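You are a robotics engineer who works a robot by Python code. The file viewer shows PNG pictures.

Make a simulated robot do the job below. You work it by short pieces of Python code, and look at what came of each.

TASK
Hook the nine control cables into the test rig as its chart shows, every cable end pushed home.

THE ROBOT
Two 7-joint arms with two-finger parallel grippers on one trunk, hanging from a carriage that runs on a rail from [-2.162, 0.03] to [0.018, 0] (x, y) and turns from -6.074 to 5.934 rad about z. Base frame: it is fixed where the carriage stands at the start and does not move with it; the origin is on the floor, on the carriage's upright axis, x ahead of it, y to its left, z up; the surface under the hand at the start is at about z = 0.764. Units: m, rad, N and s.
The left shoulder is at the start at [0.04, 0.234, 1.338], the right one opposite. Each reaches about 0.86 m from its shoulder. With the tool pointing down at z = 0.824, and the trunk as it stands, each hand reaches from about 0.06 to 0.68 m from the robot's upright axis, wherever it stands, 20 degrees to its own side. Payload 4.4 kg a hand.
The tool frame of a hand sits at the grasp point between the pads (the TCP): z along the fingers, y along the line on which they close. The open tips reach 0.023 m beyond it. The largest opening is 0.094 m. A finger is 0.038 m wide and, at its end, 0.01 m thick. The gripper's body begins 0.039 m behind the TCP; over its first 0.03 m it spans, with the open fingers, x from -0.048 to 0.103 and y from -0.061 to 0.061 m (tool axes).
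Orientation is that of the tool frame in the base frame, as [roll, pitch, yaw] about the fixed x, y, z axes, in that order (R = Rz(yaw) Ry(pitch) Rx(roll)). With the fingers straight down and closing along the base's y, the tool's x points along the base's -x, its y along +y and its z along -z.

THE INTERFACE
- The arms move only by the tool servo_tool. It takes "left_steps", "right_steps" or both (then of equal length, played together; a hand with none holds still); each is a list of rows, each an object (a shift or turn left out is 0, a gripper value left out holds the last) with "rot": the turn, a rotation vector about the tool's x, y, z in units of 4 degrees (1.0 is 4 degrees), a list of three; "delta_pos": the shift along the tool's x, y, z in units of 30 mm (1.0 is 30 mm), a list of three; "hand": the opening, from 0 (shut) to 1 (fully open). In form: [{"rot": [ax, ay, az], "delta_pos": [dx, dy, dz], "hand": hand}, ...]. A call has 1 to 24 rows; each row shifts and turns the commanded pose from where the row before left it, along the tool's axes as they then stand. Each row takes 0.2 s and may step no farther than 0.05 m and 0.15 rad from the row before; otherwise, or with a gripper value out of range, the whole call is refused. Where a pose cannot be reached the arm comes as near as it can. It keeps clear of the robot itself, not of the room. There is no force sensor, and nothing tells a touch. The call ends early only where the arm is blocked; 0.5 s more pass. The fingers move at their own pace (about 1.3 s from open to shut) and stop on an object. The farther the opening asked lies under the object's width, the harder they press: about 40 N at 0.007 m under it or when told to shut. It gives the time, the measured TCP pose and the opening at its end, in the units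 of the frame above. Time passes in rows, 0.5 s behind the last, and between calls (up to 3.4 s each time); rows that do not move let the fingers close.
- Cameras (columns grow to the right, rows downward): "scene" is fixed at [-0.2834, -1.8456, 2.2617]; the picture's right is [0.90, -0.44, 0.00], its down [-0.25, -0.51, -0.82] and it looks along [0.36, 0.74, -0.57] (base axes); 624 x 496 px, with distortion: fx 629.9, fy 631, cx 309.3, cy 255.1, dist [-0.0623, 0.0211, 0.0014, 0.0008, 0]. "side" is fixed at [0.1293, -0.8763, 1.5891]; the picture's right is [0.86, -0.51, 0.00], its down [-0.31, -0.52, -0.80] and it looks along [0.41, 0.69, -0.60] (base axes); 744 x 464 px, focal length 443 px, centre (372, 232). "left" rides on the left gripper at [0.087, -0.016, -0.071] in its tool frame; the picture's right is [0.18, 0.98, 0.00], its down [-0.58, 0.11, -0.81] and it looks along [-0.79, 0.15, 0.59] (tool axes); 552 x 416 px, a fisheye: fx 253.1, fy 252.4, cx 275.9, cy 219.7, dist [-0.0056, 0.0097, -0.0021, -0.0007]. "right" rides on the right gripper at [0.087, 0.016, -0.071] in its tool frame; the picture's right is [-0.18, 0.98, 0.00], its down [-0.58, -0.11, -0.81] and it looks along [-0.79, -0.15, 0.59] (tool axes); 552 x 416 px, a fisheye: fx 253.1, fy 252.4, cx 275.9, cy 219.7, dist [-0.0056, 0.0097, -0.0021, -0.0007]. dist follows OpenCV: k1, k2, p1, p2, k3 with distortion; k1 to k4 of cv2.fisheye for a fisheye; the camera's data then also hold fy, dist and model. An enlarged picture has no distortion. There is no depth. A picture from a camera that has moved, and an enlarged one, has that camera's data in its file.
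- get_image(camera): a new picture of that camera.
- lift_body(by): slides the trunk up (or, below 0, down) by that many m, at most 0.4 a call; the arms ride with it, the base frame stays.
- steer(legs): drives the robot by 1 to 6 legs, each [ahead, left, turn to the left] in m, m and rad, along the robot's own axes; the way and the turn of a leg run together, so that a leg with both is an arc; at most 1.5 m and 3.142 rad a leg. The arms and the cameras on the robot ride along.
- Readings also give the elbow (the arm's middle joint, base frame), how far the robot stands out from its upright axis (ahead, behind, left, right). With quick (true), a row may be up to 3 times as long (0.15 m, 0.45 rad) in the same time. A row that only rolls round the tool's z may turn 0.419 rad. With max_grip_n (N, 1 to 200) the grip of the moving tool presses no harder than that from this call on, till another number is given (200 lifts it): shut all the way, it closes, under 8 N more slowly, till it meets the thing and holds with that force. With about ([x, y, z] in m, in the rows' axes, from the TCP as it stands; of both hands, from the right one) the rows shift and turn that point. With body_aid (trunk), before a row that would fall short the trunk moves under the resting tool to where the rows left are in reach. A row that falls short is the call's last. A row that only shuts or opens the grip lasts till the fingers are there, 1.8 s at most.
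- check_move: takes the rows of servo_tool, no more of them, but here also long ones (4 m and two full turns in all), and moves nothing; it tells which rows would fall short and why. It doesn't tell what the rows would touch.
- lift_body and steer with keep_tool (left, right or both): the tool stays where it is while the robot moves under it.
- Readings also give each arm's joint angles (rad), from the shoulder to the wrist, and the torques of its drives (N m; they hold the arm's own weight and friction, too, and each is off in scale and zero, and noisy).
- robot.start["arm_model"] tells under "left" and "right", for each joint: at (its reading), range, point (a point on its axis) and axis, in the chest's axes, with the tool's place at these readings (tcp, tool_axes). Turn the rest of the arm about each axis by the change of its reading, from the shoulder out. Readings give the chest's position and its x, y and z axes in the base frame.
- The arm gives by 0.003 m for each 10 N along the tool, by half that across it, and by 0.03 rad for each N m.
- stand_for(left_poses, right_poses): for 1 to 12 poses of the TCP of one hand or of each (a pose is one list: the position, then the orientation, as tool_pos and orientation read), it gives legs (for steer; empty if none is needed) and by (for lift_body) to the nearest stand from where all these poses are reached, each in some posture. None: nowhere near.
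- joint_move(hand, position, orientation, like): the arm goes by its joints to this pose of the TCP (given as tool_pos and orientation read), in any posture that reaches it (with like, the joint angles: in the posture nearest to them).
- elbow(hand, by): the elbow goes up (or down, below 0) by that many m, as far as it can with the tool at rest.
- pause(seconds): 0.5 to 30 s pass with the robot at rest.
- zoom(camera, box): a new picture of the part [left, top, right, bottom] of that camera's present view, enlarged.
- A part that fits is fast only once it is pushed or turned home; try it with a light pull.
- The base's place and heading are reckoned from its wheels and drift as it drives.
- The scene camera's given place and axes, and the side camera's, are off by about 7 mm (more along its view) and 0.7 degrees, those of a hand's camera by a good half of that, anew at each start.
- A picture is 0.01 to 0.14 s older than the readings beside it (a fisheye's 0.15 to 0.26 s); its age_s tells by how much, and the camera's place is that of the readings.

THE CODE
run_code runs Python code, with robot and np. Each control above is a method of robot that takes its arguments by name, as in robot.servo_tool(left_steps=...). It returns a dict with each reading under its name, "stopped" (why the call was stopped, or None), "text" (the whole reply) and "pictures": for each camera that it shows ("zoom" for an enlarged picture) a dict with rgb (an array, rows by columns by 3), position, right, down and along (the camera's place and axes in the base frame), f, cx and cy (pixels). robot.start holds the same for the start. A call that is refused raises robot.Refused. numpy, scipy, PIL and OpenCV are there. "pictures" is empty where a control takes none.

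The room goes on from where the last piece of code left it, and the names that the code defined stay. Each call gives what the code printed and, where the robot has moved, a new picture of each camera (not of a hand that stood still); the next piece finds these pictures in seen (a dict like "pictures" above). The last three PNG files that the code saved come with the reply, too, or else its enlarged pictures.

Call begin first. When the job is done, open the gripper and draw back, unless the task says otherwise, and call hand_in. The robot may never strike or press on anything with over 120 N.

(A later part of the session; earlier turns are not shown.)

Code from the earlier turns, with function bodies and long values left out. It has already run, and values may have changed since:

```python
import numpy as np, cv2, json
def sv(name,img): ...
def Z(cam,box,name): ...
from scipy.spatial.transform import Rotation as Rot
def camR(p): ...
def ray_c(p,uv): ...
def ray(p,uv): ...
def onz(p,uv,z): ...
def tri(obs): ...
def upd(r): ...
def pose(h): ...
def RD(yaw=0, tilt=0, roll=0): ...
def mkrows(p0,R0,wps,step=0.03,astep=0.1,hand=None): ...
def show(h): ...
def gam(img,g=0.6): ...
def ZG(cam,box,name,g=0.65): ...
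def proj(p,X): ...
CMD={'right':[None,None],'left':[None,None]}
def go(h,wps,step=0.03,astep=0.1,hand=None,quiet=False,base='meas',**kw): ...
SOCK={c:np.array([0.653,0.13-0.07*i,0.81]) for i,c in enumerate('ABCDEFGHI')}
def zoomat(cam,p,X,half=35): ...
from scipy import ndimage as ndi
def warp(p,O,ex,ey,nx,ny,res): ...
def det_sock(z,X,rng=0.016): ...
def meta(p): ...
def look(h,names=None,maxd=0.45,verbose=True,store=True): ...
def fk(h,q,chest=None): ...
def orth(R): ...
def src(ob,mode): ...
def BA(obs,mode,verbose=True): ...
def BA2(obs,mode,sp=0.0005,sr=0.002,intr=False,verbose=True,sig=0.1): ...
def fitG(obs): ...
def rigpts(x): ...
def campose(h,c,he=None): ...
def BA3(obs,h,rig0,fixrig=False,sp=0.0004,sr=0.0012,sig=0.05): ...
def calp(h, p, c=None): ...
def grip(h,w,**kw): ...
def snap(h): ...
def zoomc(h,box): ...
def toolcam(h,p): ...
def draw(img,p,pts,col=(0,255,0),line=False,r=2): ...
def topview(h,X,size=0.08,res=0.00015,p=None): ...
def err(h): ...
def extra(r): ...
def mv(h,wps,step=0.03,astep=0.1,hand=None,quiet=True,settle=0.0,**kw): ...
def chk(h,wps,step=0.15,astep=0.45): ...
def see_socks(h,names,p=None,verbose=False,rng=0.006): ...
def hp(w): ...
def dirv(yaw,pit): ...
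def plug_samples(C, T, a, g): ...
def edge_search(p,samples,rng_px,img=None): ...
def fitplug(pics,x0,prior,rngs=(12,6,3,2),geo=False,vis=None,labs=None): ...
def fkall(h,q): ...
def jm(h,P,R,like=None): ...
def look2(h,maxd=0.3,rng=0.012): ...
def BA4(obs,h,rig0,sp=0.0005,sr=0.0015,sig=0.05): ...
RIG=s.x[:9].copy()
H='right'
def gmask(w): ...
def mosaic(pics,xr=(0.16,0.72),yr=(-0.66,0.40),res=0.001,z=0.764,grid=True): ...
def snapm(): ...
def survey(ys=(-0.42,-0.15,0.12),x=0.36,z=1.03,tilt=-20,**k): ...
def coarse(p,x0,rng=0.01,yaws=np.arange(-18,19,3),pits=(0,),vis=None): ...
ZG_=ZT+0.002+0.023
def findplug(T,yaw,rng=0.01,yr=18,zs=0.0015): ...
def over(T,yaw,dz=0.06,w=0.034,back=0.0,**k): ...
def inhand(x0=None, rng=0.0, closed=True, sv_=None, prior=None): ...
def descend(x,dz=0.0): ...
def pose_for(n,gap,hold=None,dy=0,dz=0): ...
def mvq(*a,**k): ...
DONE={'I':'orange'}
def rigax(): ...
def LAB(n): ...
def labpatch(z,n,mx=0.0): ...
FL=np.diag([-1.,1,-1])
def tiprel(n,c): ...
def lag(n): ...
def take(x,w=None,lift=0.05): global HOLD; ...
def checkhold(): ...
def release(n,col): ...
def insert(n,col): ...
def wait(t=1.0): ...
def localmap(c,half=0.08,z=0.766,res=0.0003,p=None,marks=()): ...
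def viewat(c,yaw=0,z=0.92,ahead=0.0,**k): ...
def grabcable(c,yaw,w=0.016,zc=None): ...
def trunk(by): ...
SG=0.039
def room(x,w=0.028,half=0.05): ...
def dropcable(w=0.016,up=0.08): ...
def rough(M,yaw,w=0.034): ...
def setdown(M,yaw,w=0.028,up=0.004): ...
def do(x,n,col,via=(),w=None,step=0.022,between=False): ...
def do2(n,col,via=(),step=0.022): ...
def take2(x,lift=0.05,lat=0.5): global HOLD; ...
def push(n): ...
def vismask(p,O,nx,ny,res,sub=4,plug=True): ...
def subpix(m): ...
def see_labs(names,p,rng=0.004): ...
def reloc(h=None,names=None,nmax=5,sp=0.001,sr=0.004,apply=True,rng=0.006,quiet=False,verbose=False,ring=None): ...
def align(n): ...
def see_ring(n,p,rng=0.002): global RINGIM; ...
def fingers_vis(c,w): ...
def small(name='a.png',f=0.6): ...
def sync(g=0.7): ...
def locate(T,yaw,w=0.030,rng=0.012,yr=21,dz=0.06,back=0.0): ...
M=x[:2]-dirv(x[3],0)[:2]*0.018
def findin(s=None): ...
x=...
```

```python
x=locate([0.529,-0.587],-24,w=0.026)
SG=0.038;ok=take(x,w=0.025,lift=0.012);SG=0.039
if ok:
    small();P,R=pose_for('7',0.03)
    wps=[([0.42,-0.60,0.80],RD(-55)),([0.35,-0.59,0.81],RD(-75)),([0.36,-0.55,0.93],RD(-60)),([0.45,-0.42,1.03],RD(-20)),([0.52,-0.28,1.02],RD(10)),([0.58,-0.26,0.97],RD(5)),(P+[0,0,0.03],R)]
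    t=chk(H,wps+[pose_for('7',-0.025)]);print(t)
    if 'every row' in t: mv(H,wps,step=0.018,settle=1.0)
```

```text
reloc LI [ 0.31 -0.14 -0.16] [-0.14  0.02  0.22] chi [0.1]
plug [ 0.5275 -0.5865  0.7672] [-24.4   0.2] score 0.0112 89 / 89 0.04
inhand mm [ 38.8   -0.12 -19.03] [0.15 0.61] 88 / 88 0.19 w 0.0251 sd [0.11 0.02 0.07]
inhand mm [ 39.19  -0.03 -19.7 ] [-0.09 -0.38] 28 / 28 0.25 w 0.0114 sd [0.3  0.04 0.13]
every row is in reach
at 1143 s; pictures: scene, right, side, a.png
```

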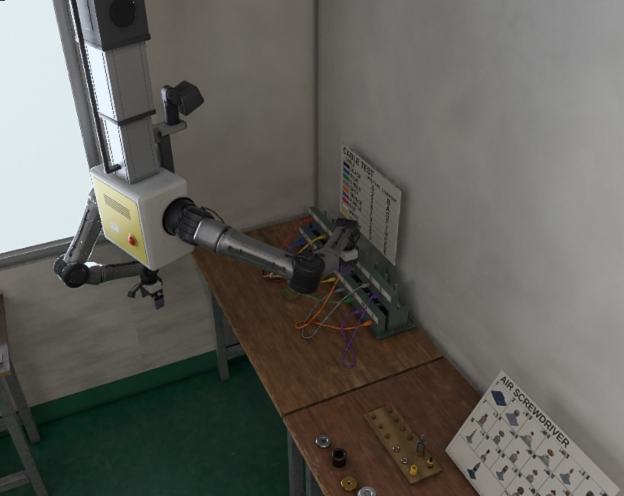

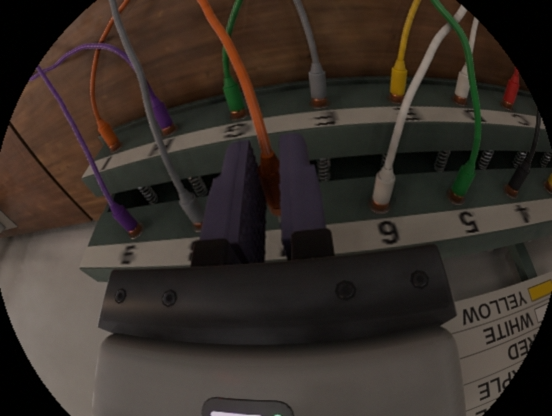

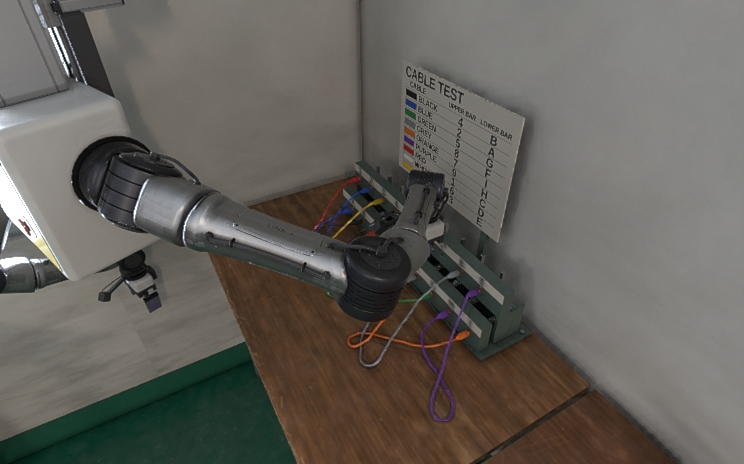

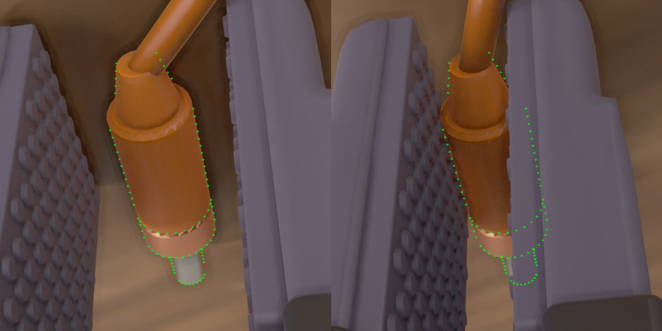

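```python
ok=insert('7','orange')
if ok:
    small();mv(H,[([0.60,-0.28,1.0],RD())],hand=1.0)
    CROP={};FIT={}
    for y,ns in [(-0.42,'I9'),(-0.35,'H8'),(-0.28,'G7'),(-0.21,'F6'),(-0.14,'E5'),(-0.07,'D4'),(0.0,'C3'),(0.07,'B2'),(0.14,'A1')]:
        mv(H,[([0.615,y,0.985],RD(0,5))],settle=0.8);reloc(quiet=True,sp=0.0015);p=snap(H)
        for n in ns:
            X=SOCK[n]-rigax()[0]*0.008;CROP[n]=calp(H,zoomat(H,p,X,half=int(max(22,0.024/np.linalg.norm(X-p['position'])*253))))
    def tile(n):
        im=cv2.resize(gam(CROP[n]['rgb'])[::-1,::-1].copy(),(250,250),interpolation=cv2.INTER_AREA);cv2.putText(im,n+' '+DONE[n],(4,244),0,0.6,(0,255,255),2);return im
    order='123456789ABCDEFGHI'
    sv('b.png',np.vstack([np.hstack([tile(n) for n in order[i:i+6]]) for i in(0,6,12)]))
```

```text
ring offset mm (left,up) -0.37 0.19 0.0082
reloc L6,L8,LF,LG,L5,R7 [ 0.1   0.17 -0.05] [-0.01 -0.08  0.13] chi [0.1 0.2 0.1 0.6 0.3 1.4]
ring offset mm (left,up) -0.17 0.57 0.0152
reloc L6,L8,LF,LG,L5,R7 [-0.38  0.1  -0.39] [-0.01 -0.05  0.14] chi [0.4 0.5 0.  0.5 0.4 0.2]
tip [-3.36  0.19 -0.35]
inhand mm [ 39.44  -0.22 -19.93] [-0.14 -0.48] 28 / 28 0.22 w 0.0114 sd [0.3  0.04 0.13]
at 5: [3.71 0.03 0.4 ] [-0.51, 0.31]
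at 20.0 [12.86  0.01  0.22] [-1.98, 1.93]
at 23.0 [13.27  0.05 -0.7 ] [-2.34, 2.99]
pull: [13.05 -0.   -0.5 ] [0.19, -0.94]
inhand mm [ 39.38   0.4  -17.46] [0.66 5.25] 77 / 78 0.2 w 0.0284 sd [0.1  0.02 0.07]
HOME 7
at 1176 s; pictures: scene, right, side, a.png, b.png
```

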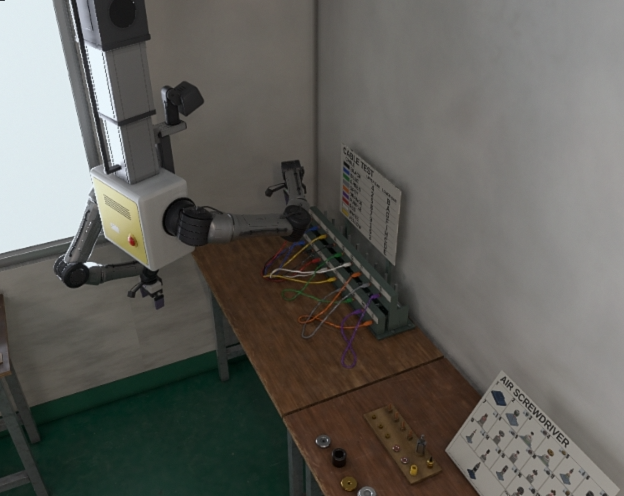

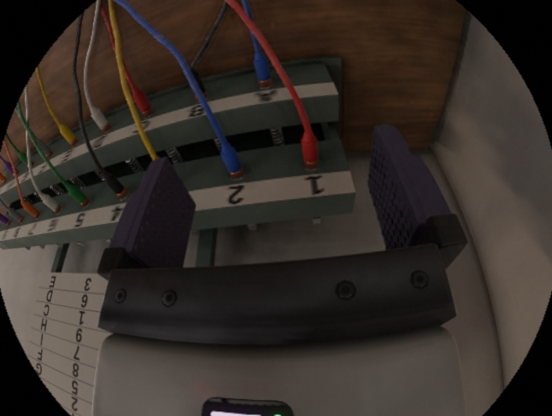

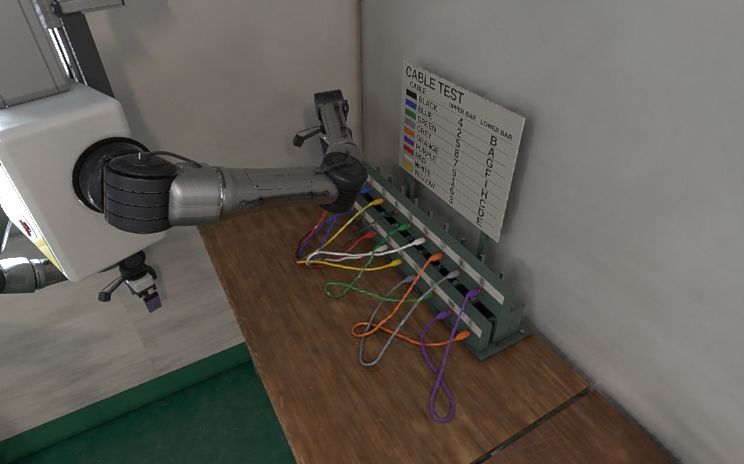

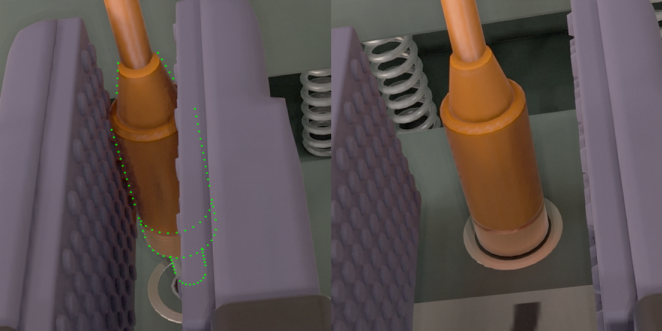

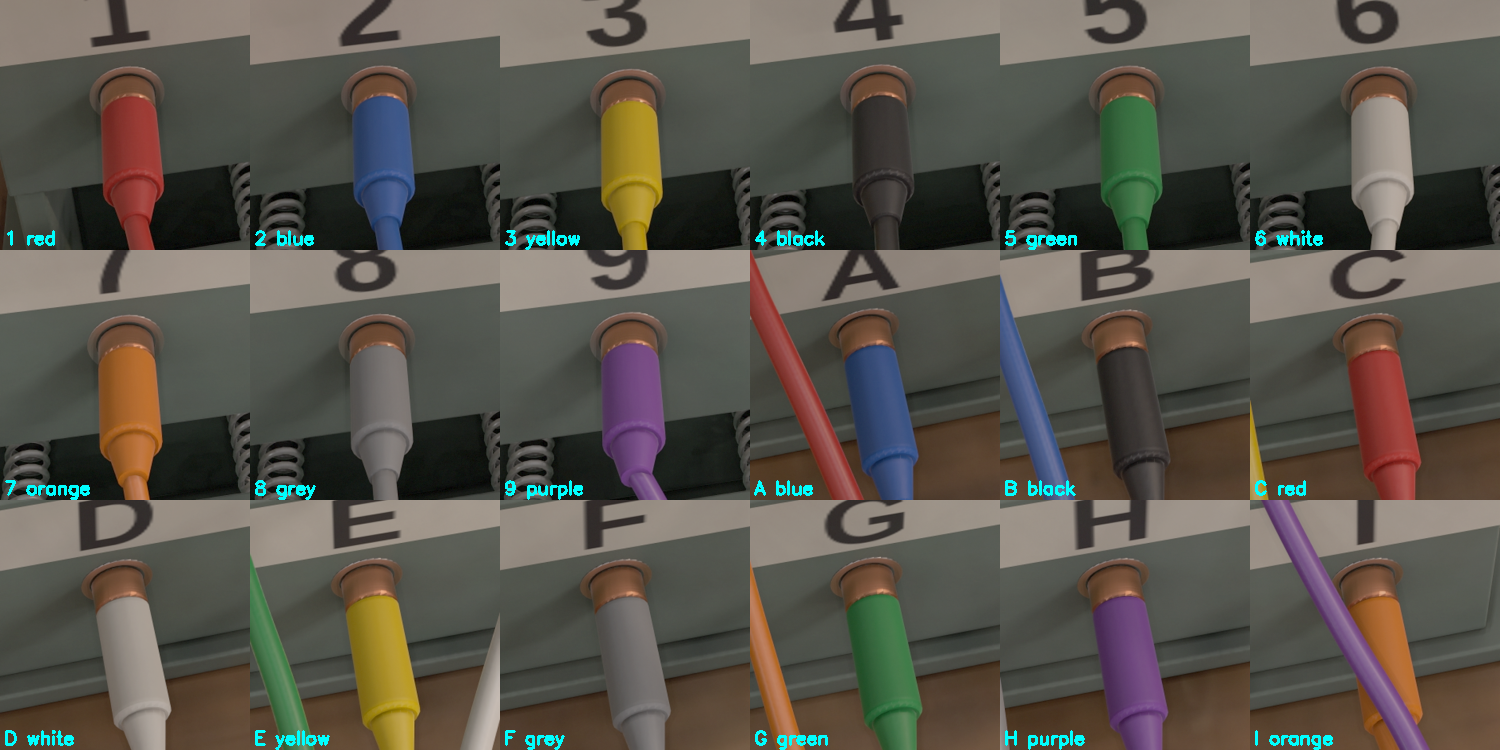

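```python
a_,l_,u_=rigax();TOP={}
for y,ns in [(0.14,'1'),(0.075,'2'),(0.005,'3'),(-0.065,'4'),(-0.135,'5'),(-0.205,'6'),(-0.275,'7'),(-0.345,'8'),(-0.415,'9')]:
    wp=[([0.625,y,1.0],RD(0,-18))];t=chk(H,wp)
    if 'every row' not in t: wp=[([0.60,y,1.0],RD(0,-12))];t=chk(H,wp)
    if 'every row' not in t: print(ns,t);continue
    mv(H,wp,settle=0.8);reloc(quiet=True,sp=0.0015);p=snap(H)
    X=SOCK[ns]-a_*0.004;TOP[ns]=calp(H,zoomat(H,p,X,half=22))
def depth(z,n):
    # along the top of the plug: rear rim of the collar against the top of the ring
    s=np.arange(-0.012,0.0,0.00005);pr=0
    for dl in(-0.001,0,0.001):
        uv=proj(z,SOCK[n]+np.outer(s,a_)+u_*0.0064+l_*dl);pr=pr+np.stack([ndi.map_coordinates(z['rgb'][...,c].astype(float),[uv[:,1],uv[:,0]],order=1) for c in range(3)],1)
    g=np.linalg.norm(ndi.gaussian_filter1d(np.log(pr+20),3,axis=0,order=1),axis=1);m=(s>-0.009)&(s<-0.0045)
    return round(float(-s[m][g[m].argmax()]*1000),1)
print('collar rear edge, mm from face:',{n:depth(CROP[n],n) for n in order})
print({n:depth(TOP[n],n) for n in TOP})
ims=[]
for n in TOP:
    w=gam(warp(TOP[n],SOCK[n]+u_*0.0065-a_*0.004,-l_,-a_,260,260,0.0001)).copy();cv2.putText(w,n,(4,254),0,0.7,(0,255,255),2);ims.append(w)
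while len(ims)<10: ims.append(np.zeros_like(ims[0]))
sv('a.png',np.vstack([np.hstack(ims[:5]),np.hstack(ims[5:])]))
```

```text
collar rear edge, mm from face: {'1': 7.3, '2': 7.2, '3': 7.9, '4': 7.3, '5': 7.1, '6': 7.0, '7': 7.5, '8': 7.2, '9': 7.1, 'A': 7.1, 'B': 7.0, 'C': 7.2, 'D': 7.2, 'E': 7.0, 'F': 7.2, 'G': 6.9, 'H': 6.9, 'I': 7.0}
{'1': 7.0, '2': 7.0, '3': 7.4, '4': 7.2, '5': 7.0, '6': 7.1, '7': 7.1, '8': 7.3, '9': 7.0}
at 1193 s; pictures: scene, right, side, a.png
```

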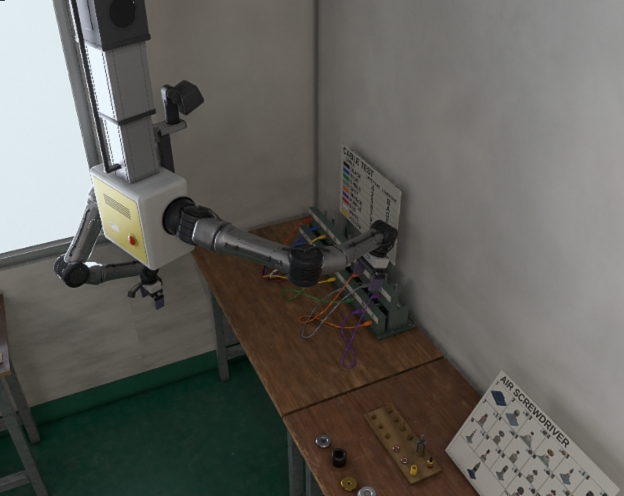

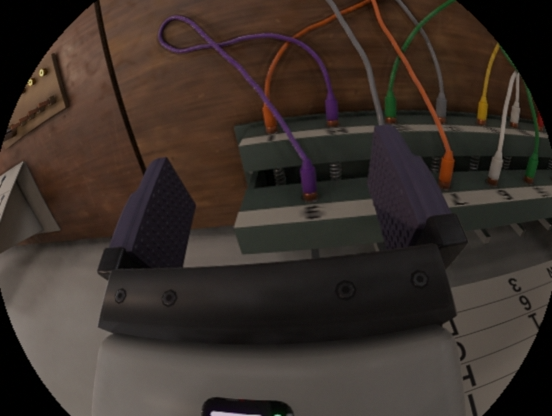

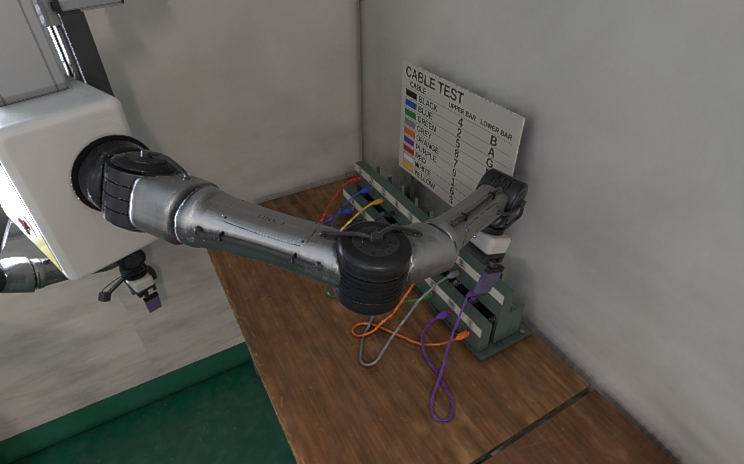

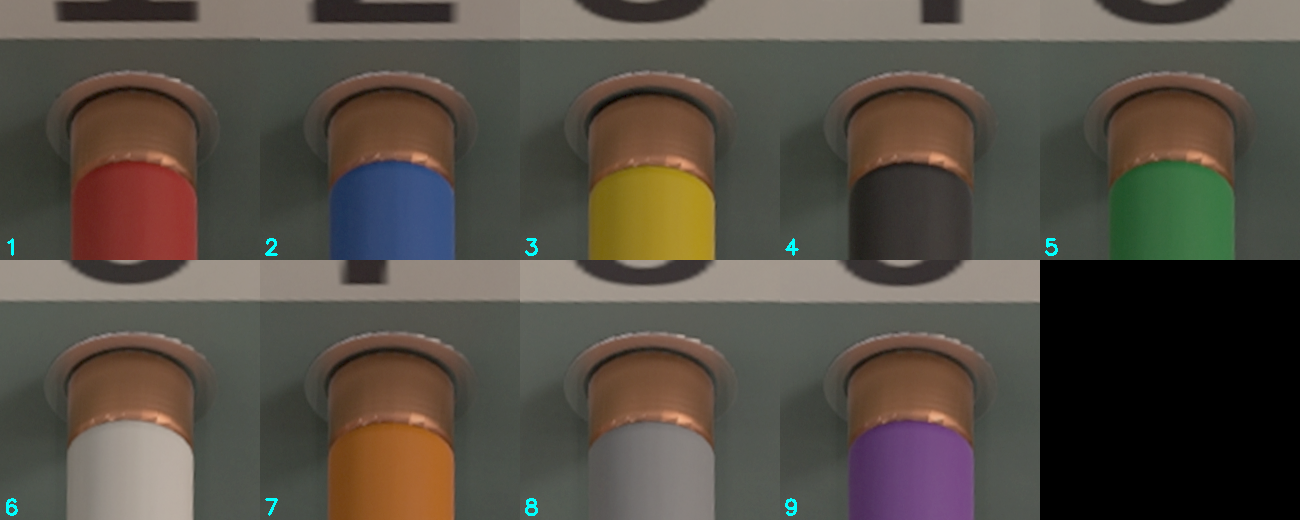

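```python
V={n:[CROP[n],TOP[n]] for n in '234'}
mv(H,[([0.58,-0.38,1.03],RD(0,0))],step=0.03)
for P,R in [([0.61,-0.08,0.99],RD(40,0)),([0.60,0.11,0.99],RD(-35,0))]:
    t=chk(H,[(P,R)])
    if 'every row' not in t: print(t);continue
    mv(H,[(P,R)],settle=0.8);reloc(sp=0.0015);p=snap(H)
    for n in '234':
        X=SOCK[n]-a_*0.012
        if fingers_vis(CMD[H],0.094)(p,X[None])[0]: V[n].append(calp(H,zoomat(H,p,X,half=32)))
ims=[]
for n in '234':
    x,info,im=fitplug(V[n],np.r_[SOCK[n]+a_*0.0133,RIG[3],0.02],[.002,.002,.002,.05,.05],rngs=(8,5,3,2),labs=('body','colr','cone','col'))
    a=dirv(x[3],x[4]);C=x[:3]-a*0.0133
    print(n,len(V[n]),'collar front rel. socket (in,left,up) mm',(np.array(rigax())@(C-SOCK[n])*1000).round(2),'yaw,pitch',np.degrees([x[3]-RIG[3],x[4]]).round(1),info['inl'],info['n'])
    ims.append(cv2.resize(gam(V[n][2]['rgb'])[::-1,::-1].copy(),(400,400),interpolation=cv2.INTER_AREA))
sv('a.png',np.hstack(ims))
```

```text
reloc L5,L6,L4,L7,LE,LD,L3,LF [-0.52  0.12 -0.86] [0.02 0.16 0.12] chi [0.1 0.4 0.1 0.2 0.2 0.2 0.1 0.2]
reloc L2,LA,L3,L4 [ 0.39 -0.71  0.15] [-0.05 -0.07 -0.14] chi [0.3 0.2 0.2 0.1]
2 4 collar front rel. socket (in,left,up) mm [-0.16 -0.08 -0.  ] yaw,pitch [0.2 0.1] 209 209
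3 4 collar front rel. socket (in,left,up) mm [-0.44 -0.01 -0.14] yaw,pitch [-0.   1.1] 214 214
4 4 collar front rel. socket (in,left,up) mm [-0.2  -0.02 -0.08] yaw,pitch [-0.   0.4] 214 215
at 1201 s; pictures: scene, right, side, a.png
```

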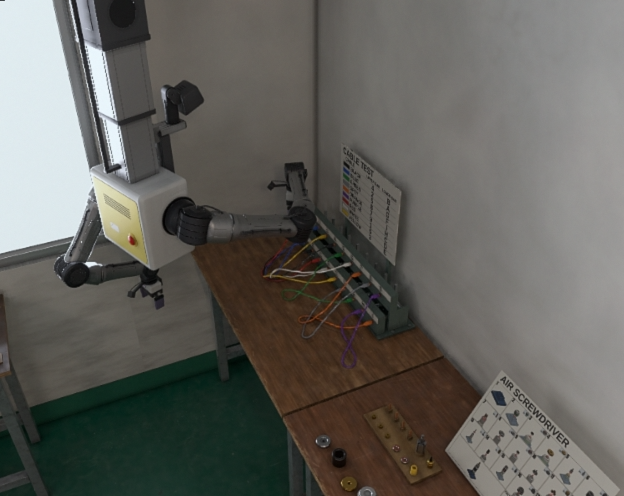

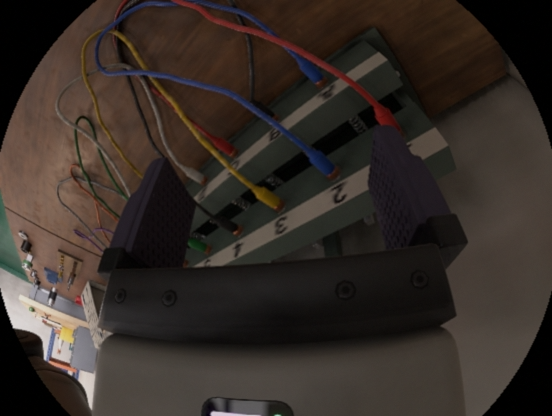

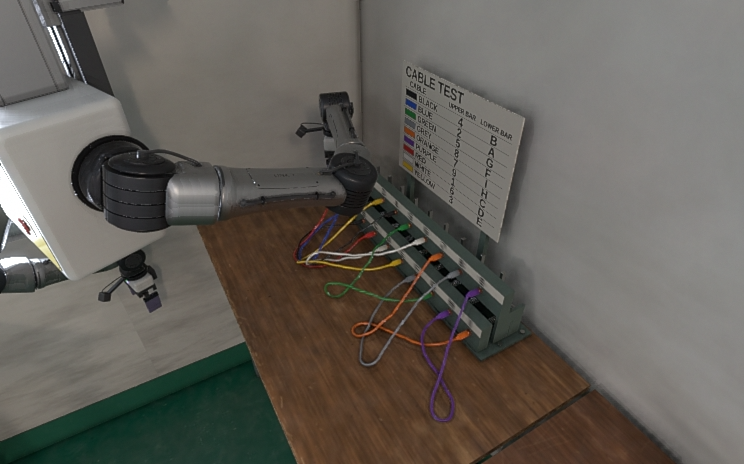

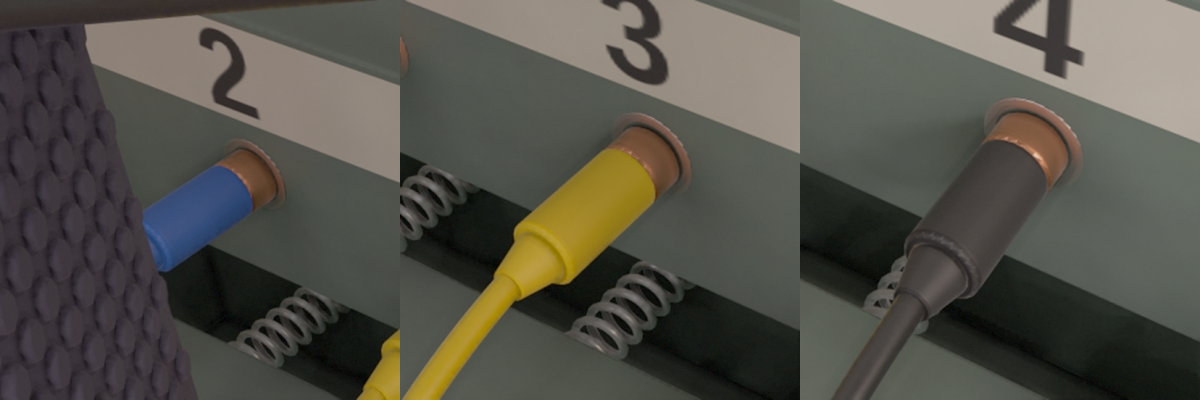

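```python
r = mv(H,[([0.52,0.0,1.06],RD()),([0.44,-0.35,1.08],RD())],hand=1.0,settle=2)
rr = robot.pause(seconds=0.5)
print(rr['text'])
```

```text
t: 1208.0
left_tool_pos: [0.0142, 0.276, 0.6297]
left_orientation: [3.104, -0.002, -2.823]
left_grip_width: 0.0941
left_joint angles: [-0.745, 0.056, -0.003, 1.993, -0.002, -1.25, 0.009]
left_joint torques: [-5.9, -0.97, -0.61, 7.08, -0.27, 0.42, -0.44]
left_elbow: [-0.2672, 0.1741, 0.9267]
right_tool_pos: [0.4395, -0.349, 1.0811]
right_orientation: [-3.139, 0.005, -3.141]
right_grip_width: 0.094
right_joint angles: [1.119, 1.81, -1.121, 2.279, 1.651, -1.51, 0.843]
right_joint torques: [4.79, 6.43, 7.97, 2.04, -0.06, -0.26, 0.18]
right_elbow: [0.1995, -0.5705, 1.2621]
trunk travel left (down, up): [-0.358, 0.412]
robot x, y, heading: [-0.0009, 0.0012, 0.355]
stands out: [0.345, 0.258, 0.316, 0.677]
chest position: [-0.0002, -0.0006, 1.2203]
chest axes: [[0.939, 0.3438, 0.0], [-0.3438, 0.939, 0.0], [0.0, 0.0, 1.0]]
at 1208 s; pictures: scene, right, side
```

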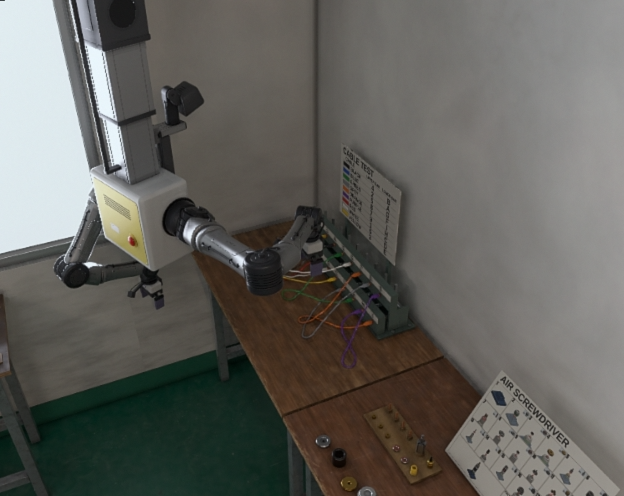

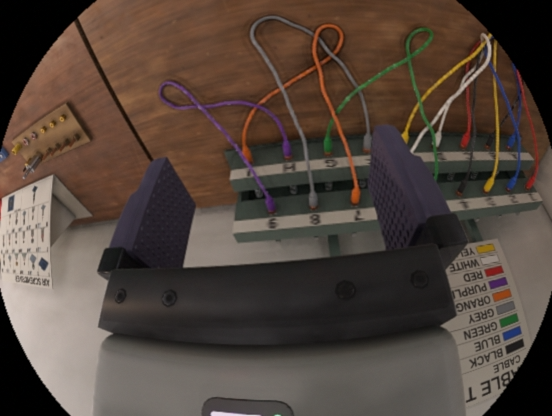

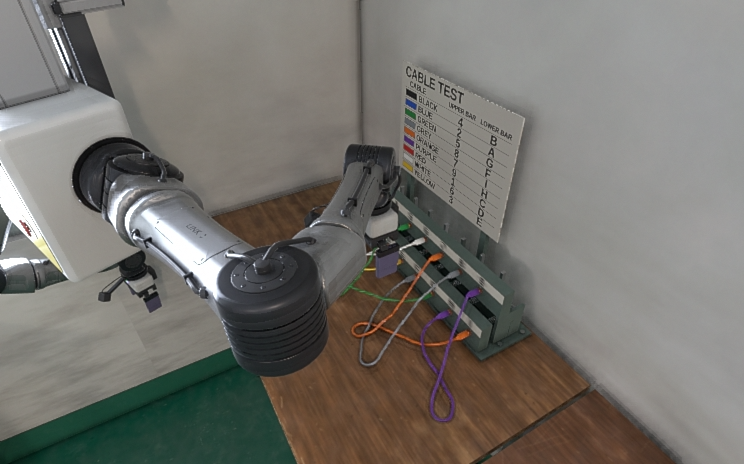

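```python
from PIL import Image
a=robot.zoom(camera='side',box=[385,55,545,250])['pictures']['zoom']['rgb']
Image.fromarray(a).save('/tmp/fin_chart.png')
b=robot.zoom(camera='right',box=[395,90,552,215])['pictures']['zoom']['rgb']
Image.fromarray(b[::-1,::-1]).save('/tmp/fin_left.png')
c=robot.zoom(camera='right',box=[215,110,395,245])['pictures']['zoom']['rgb']
Image.fromarray(c[::-1,::-1]).save('/tmp/fin_right.png')
```

```text
at 1208 s; pictures: fin_chart.png, fin_left.png, fin_right.png
```

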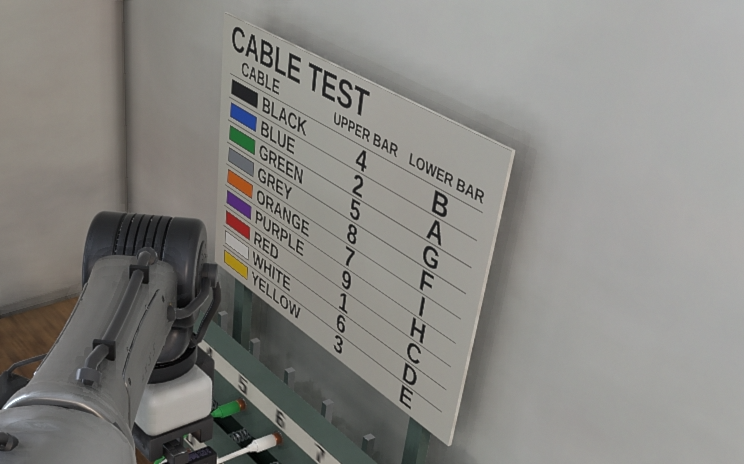

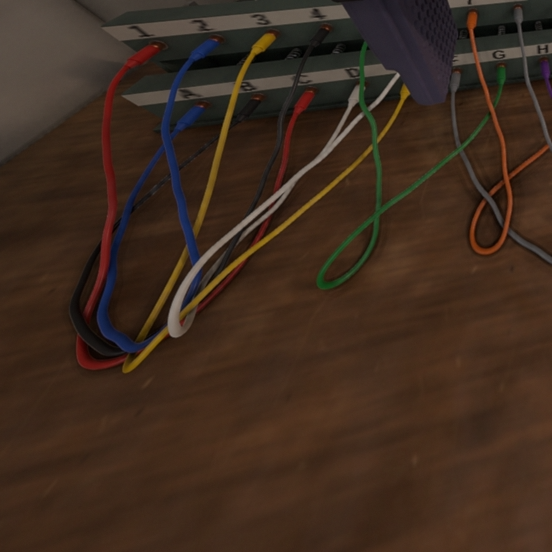

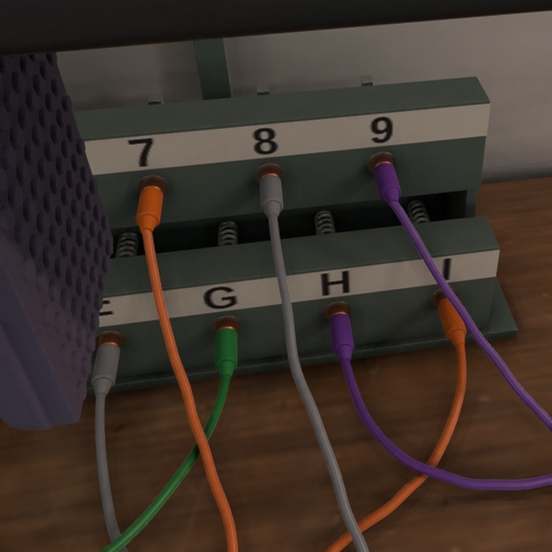

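Request:
hand_in()

```text
Handed in.
```

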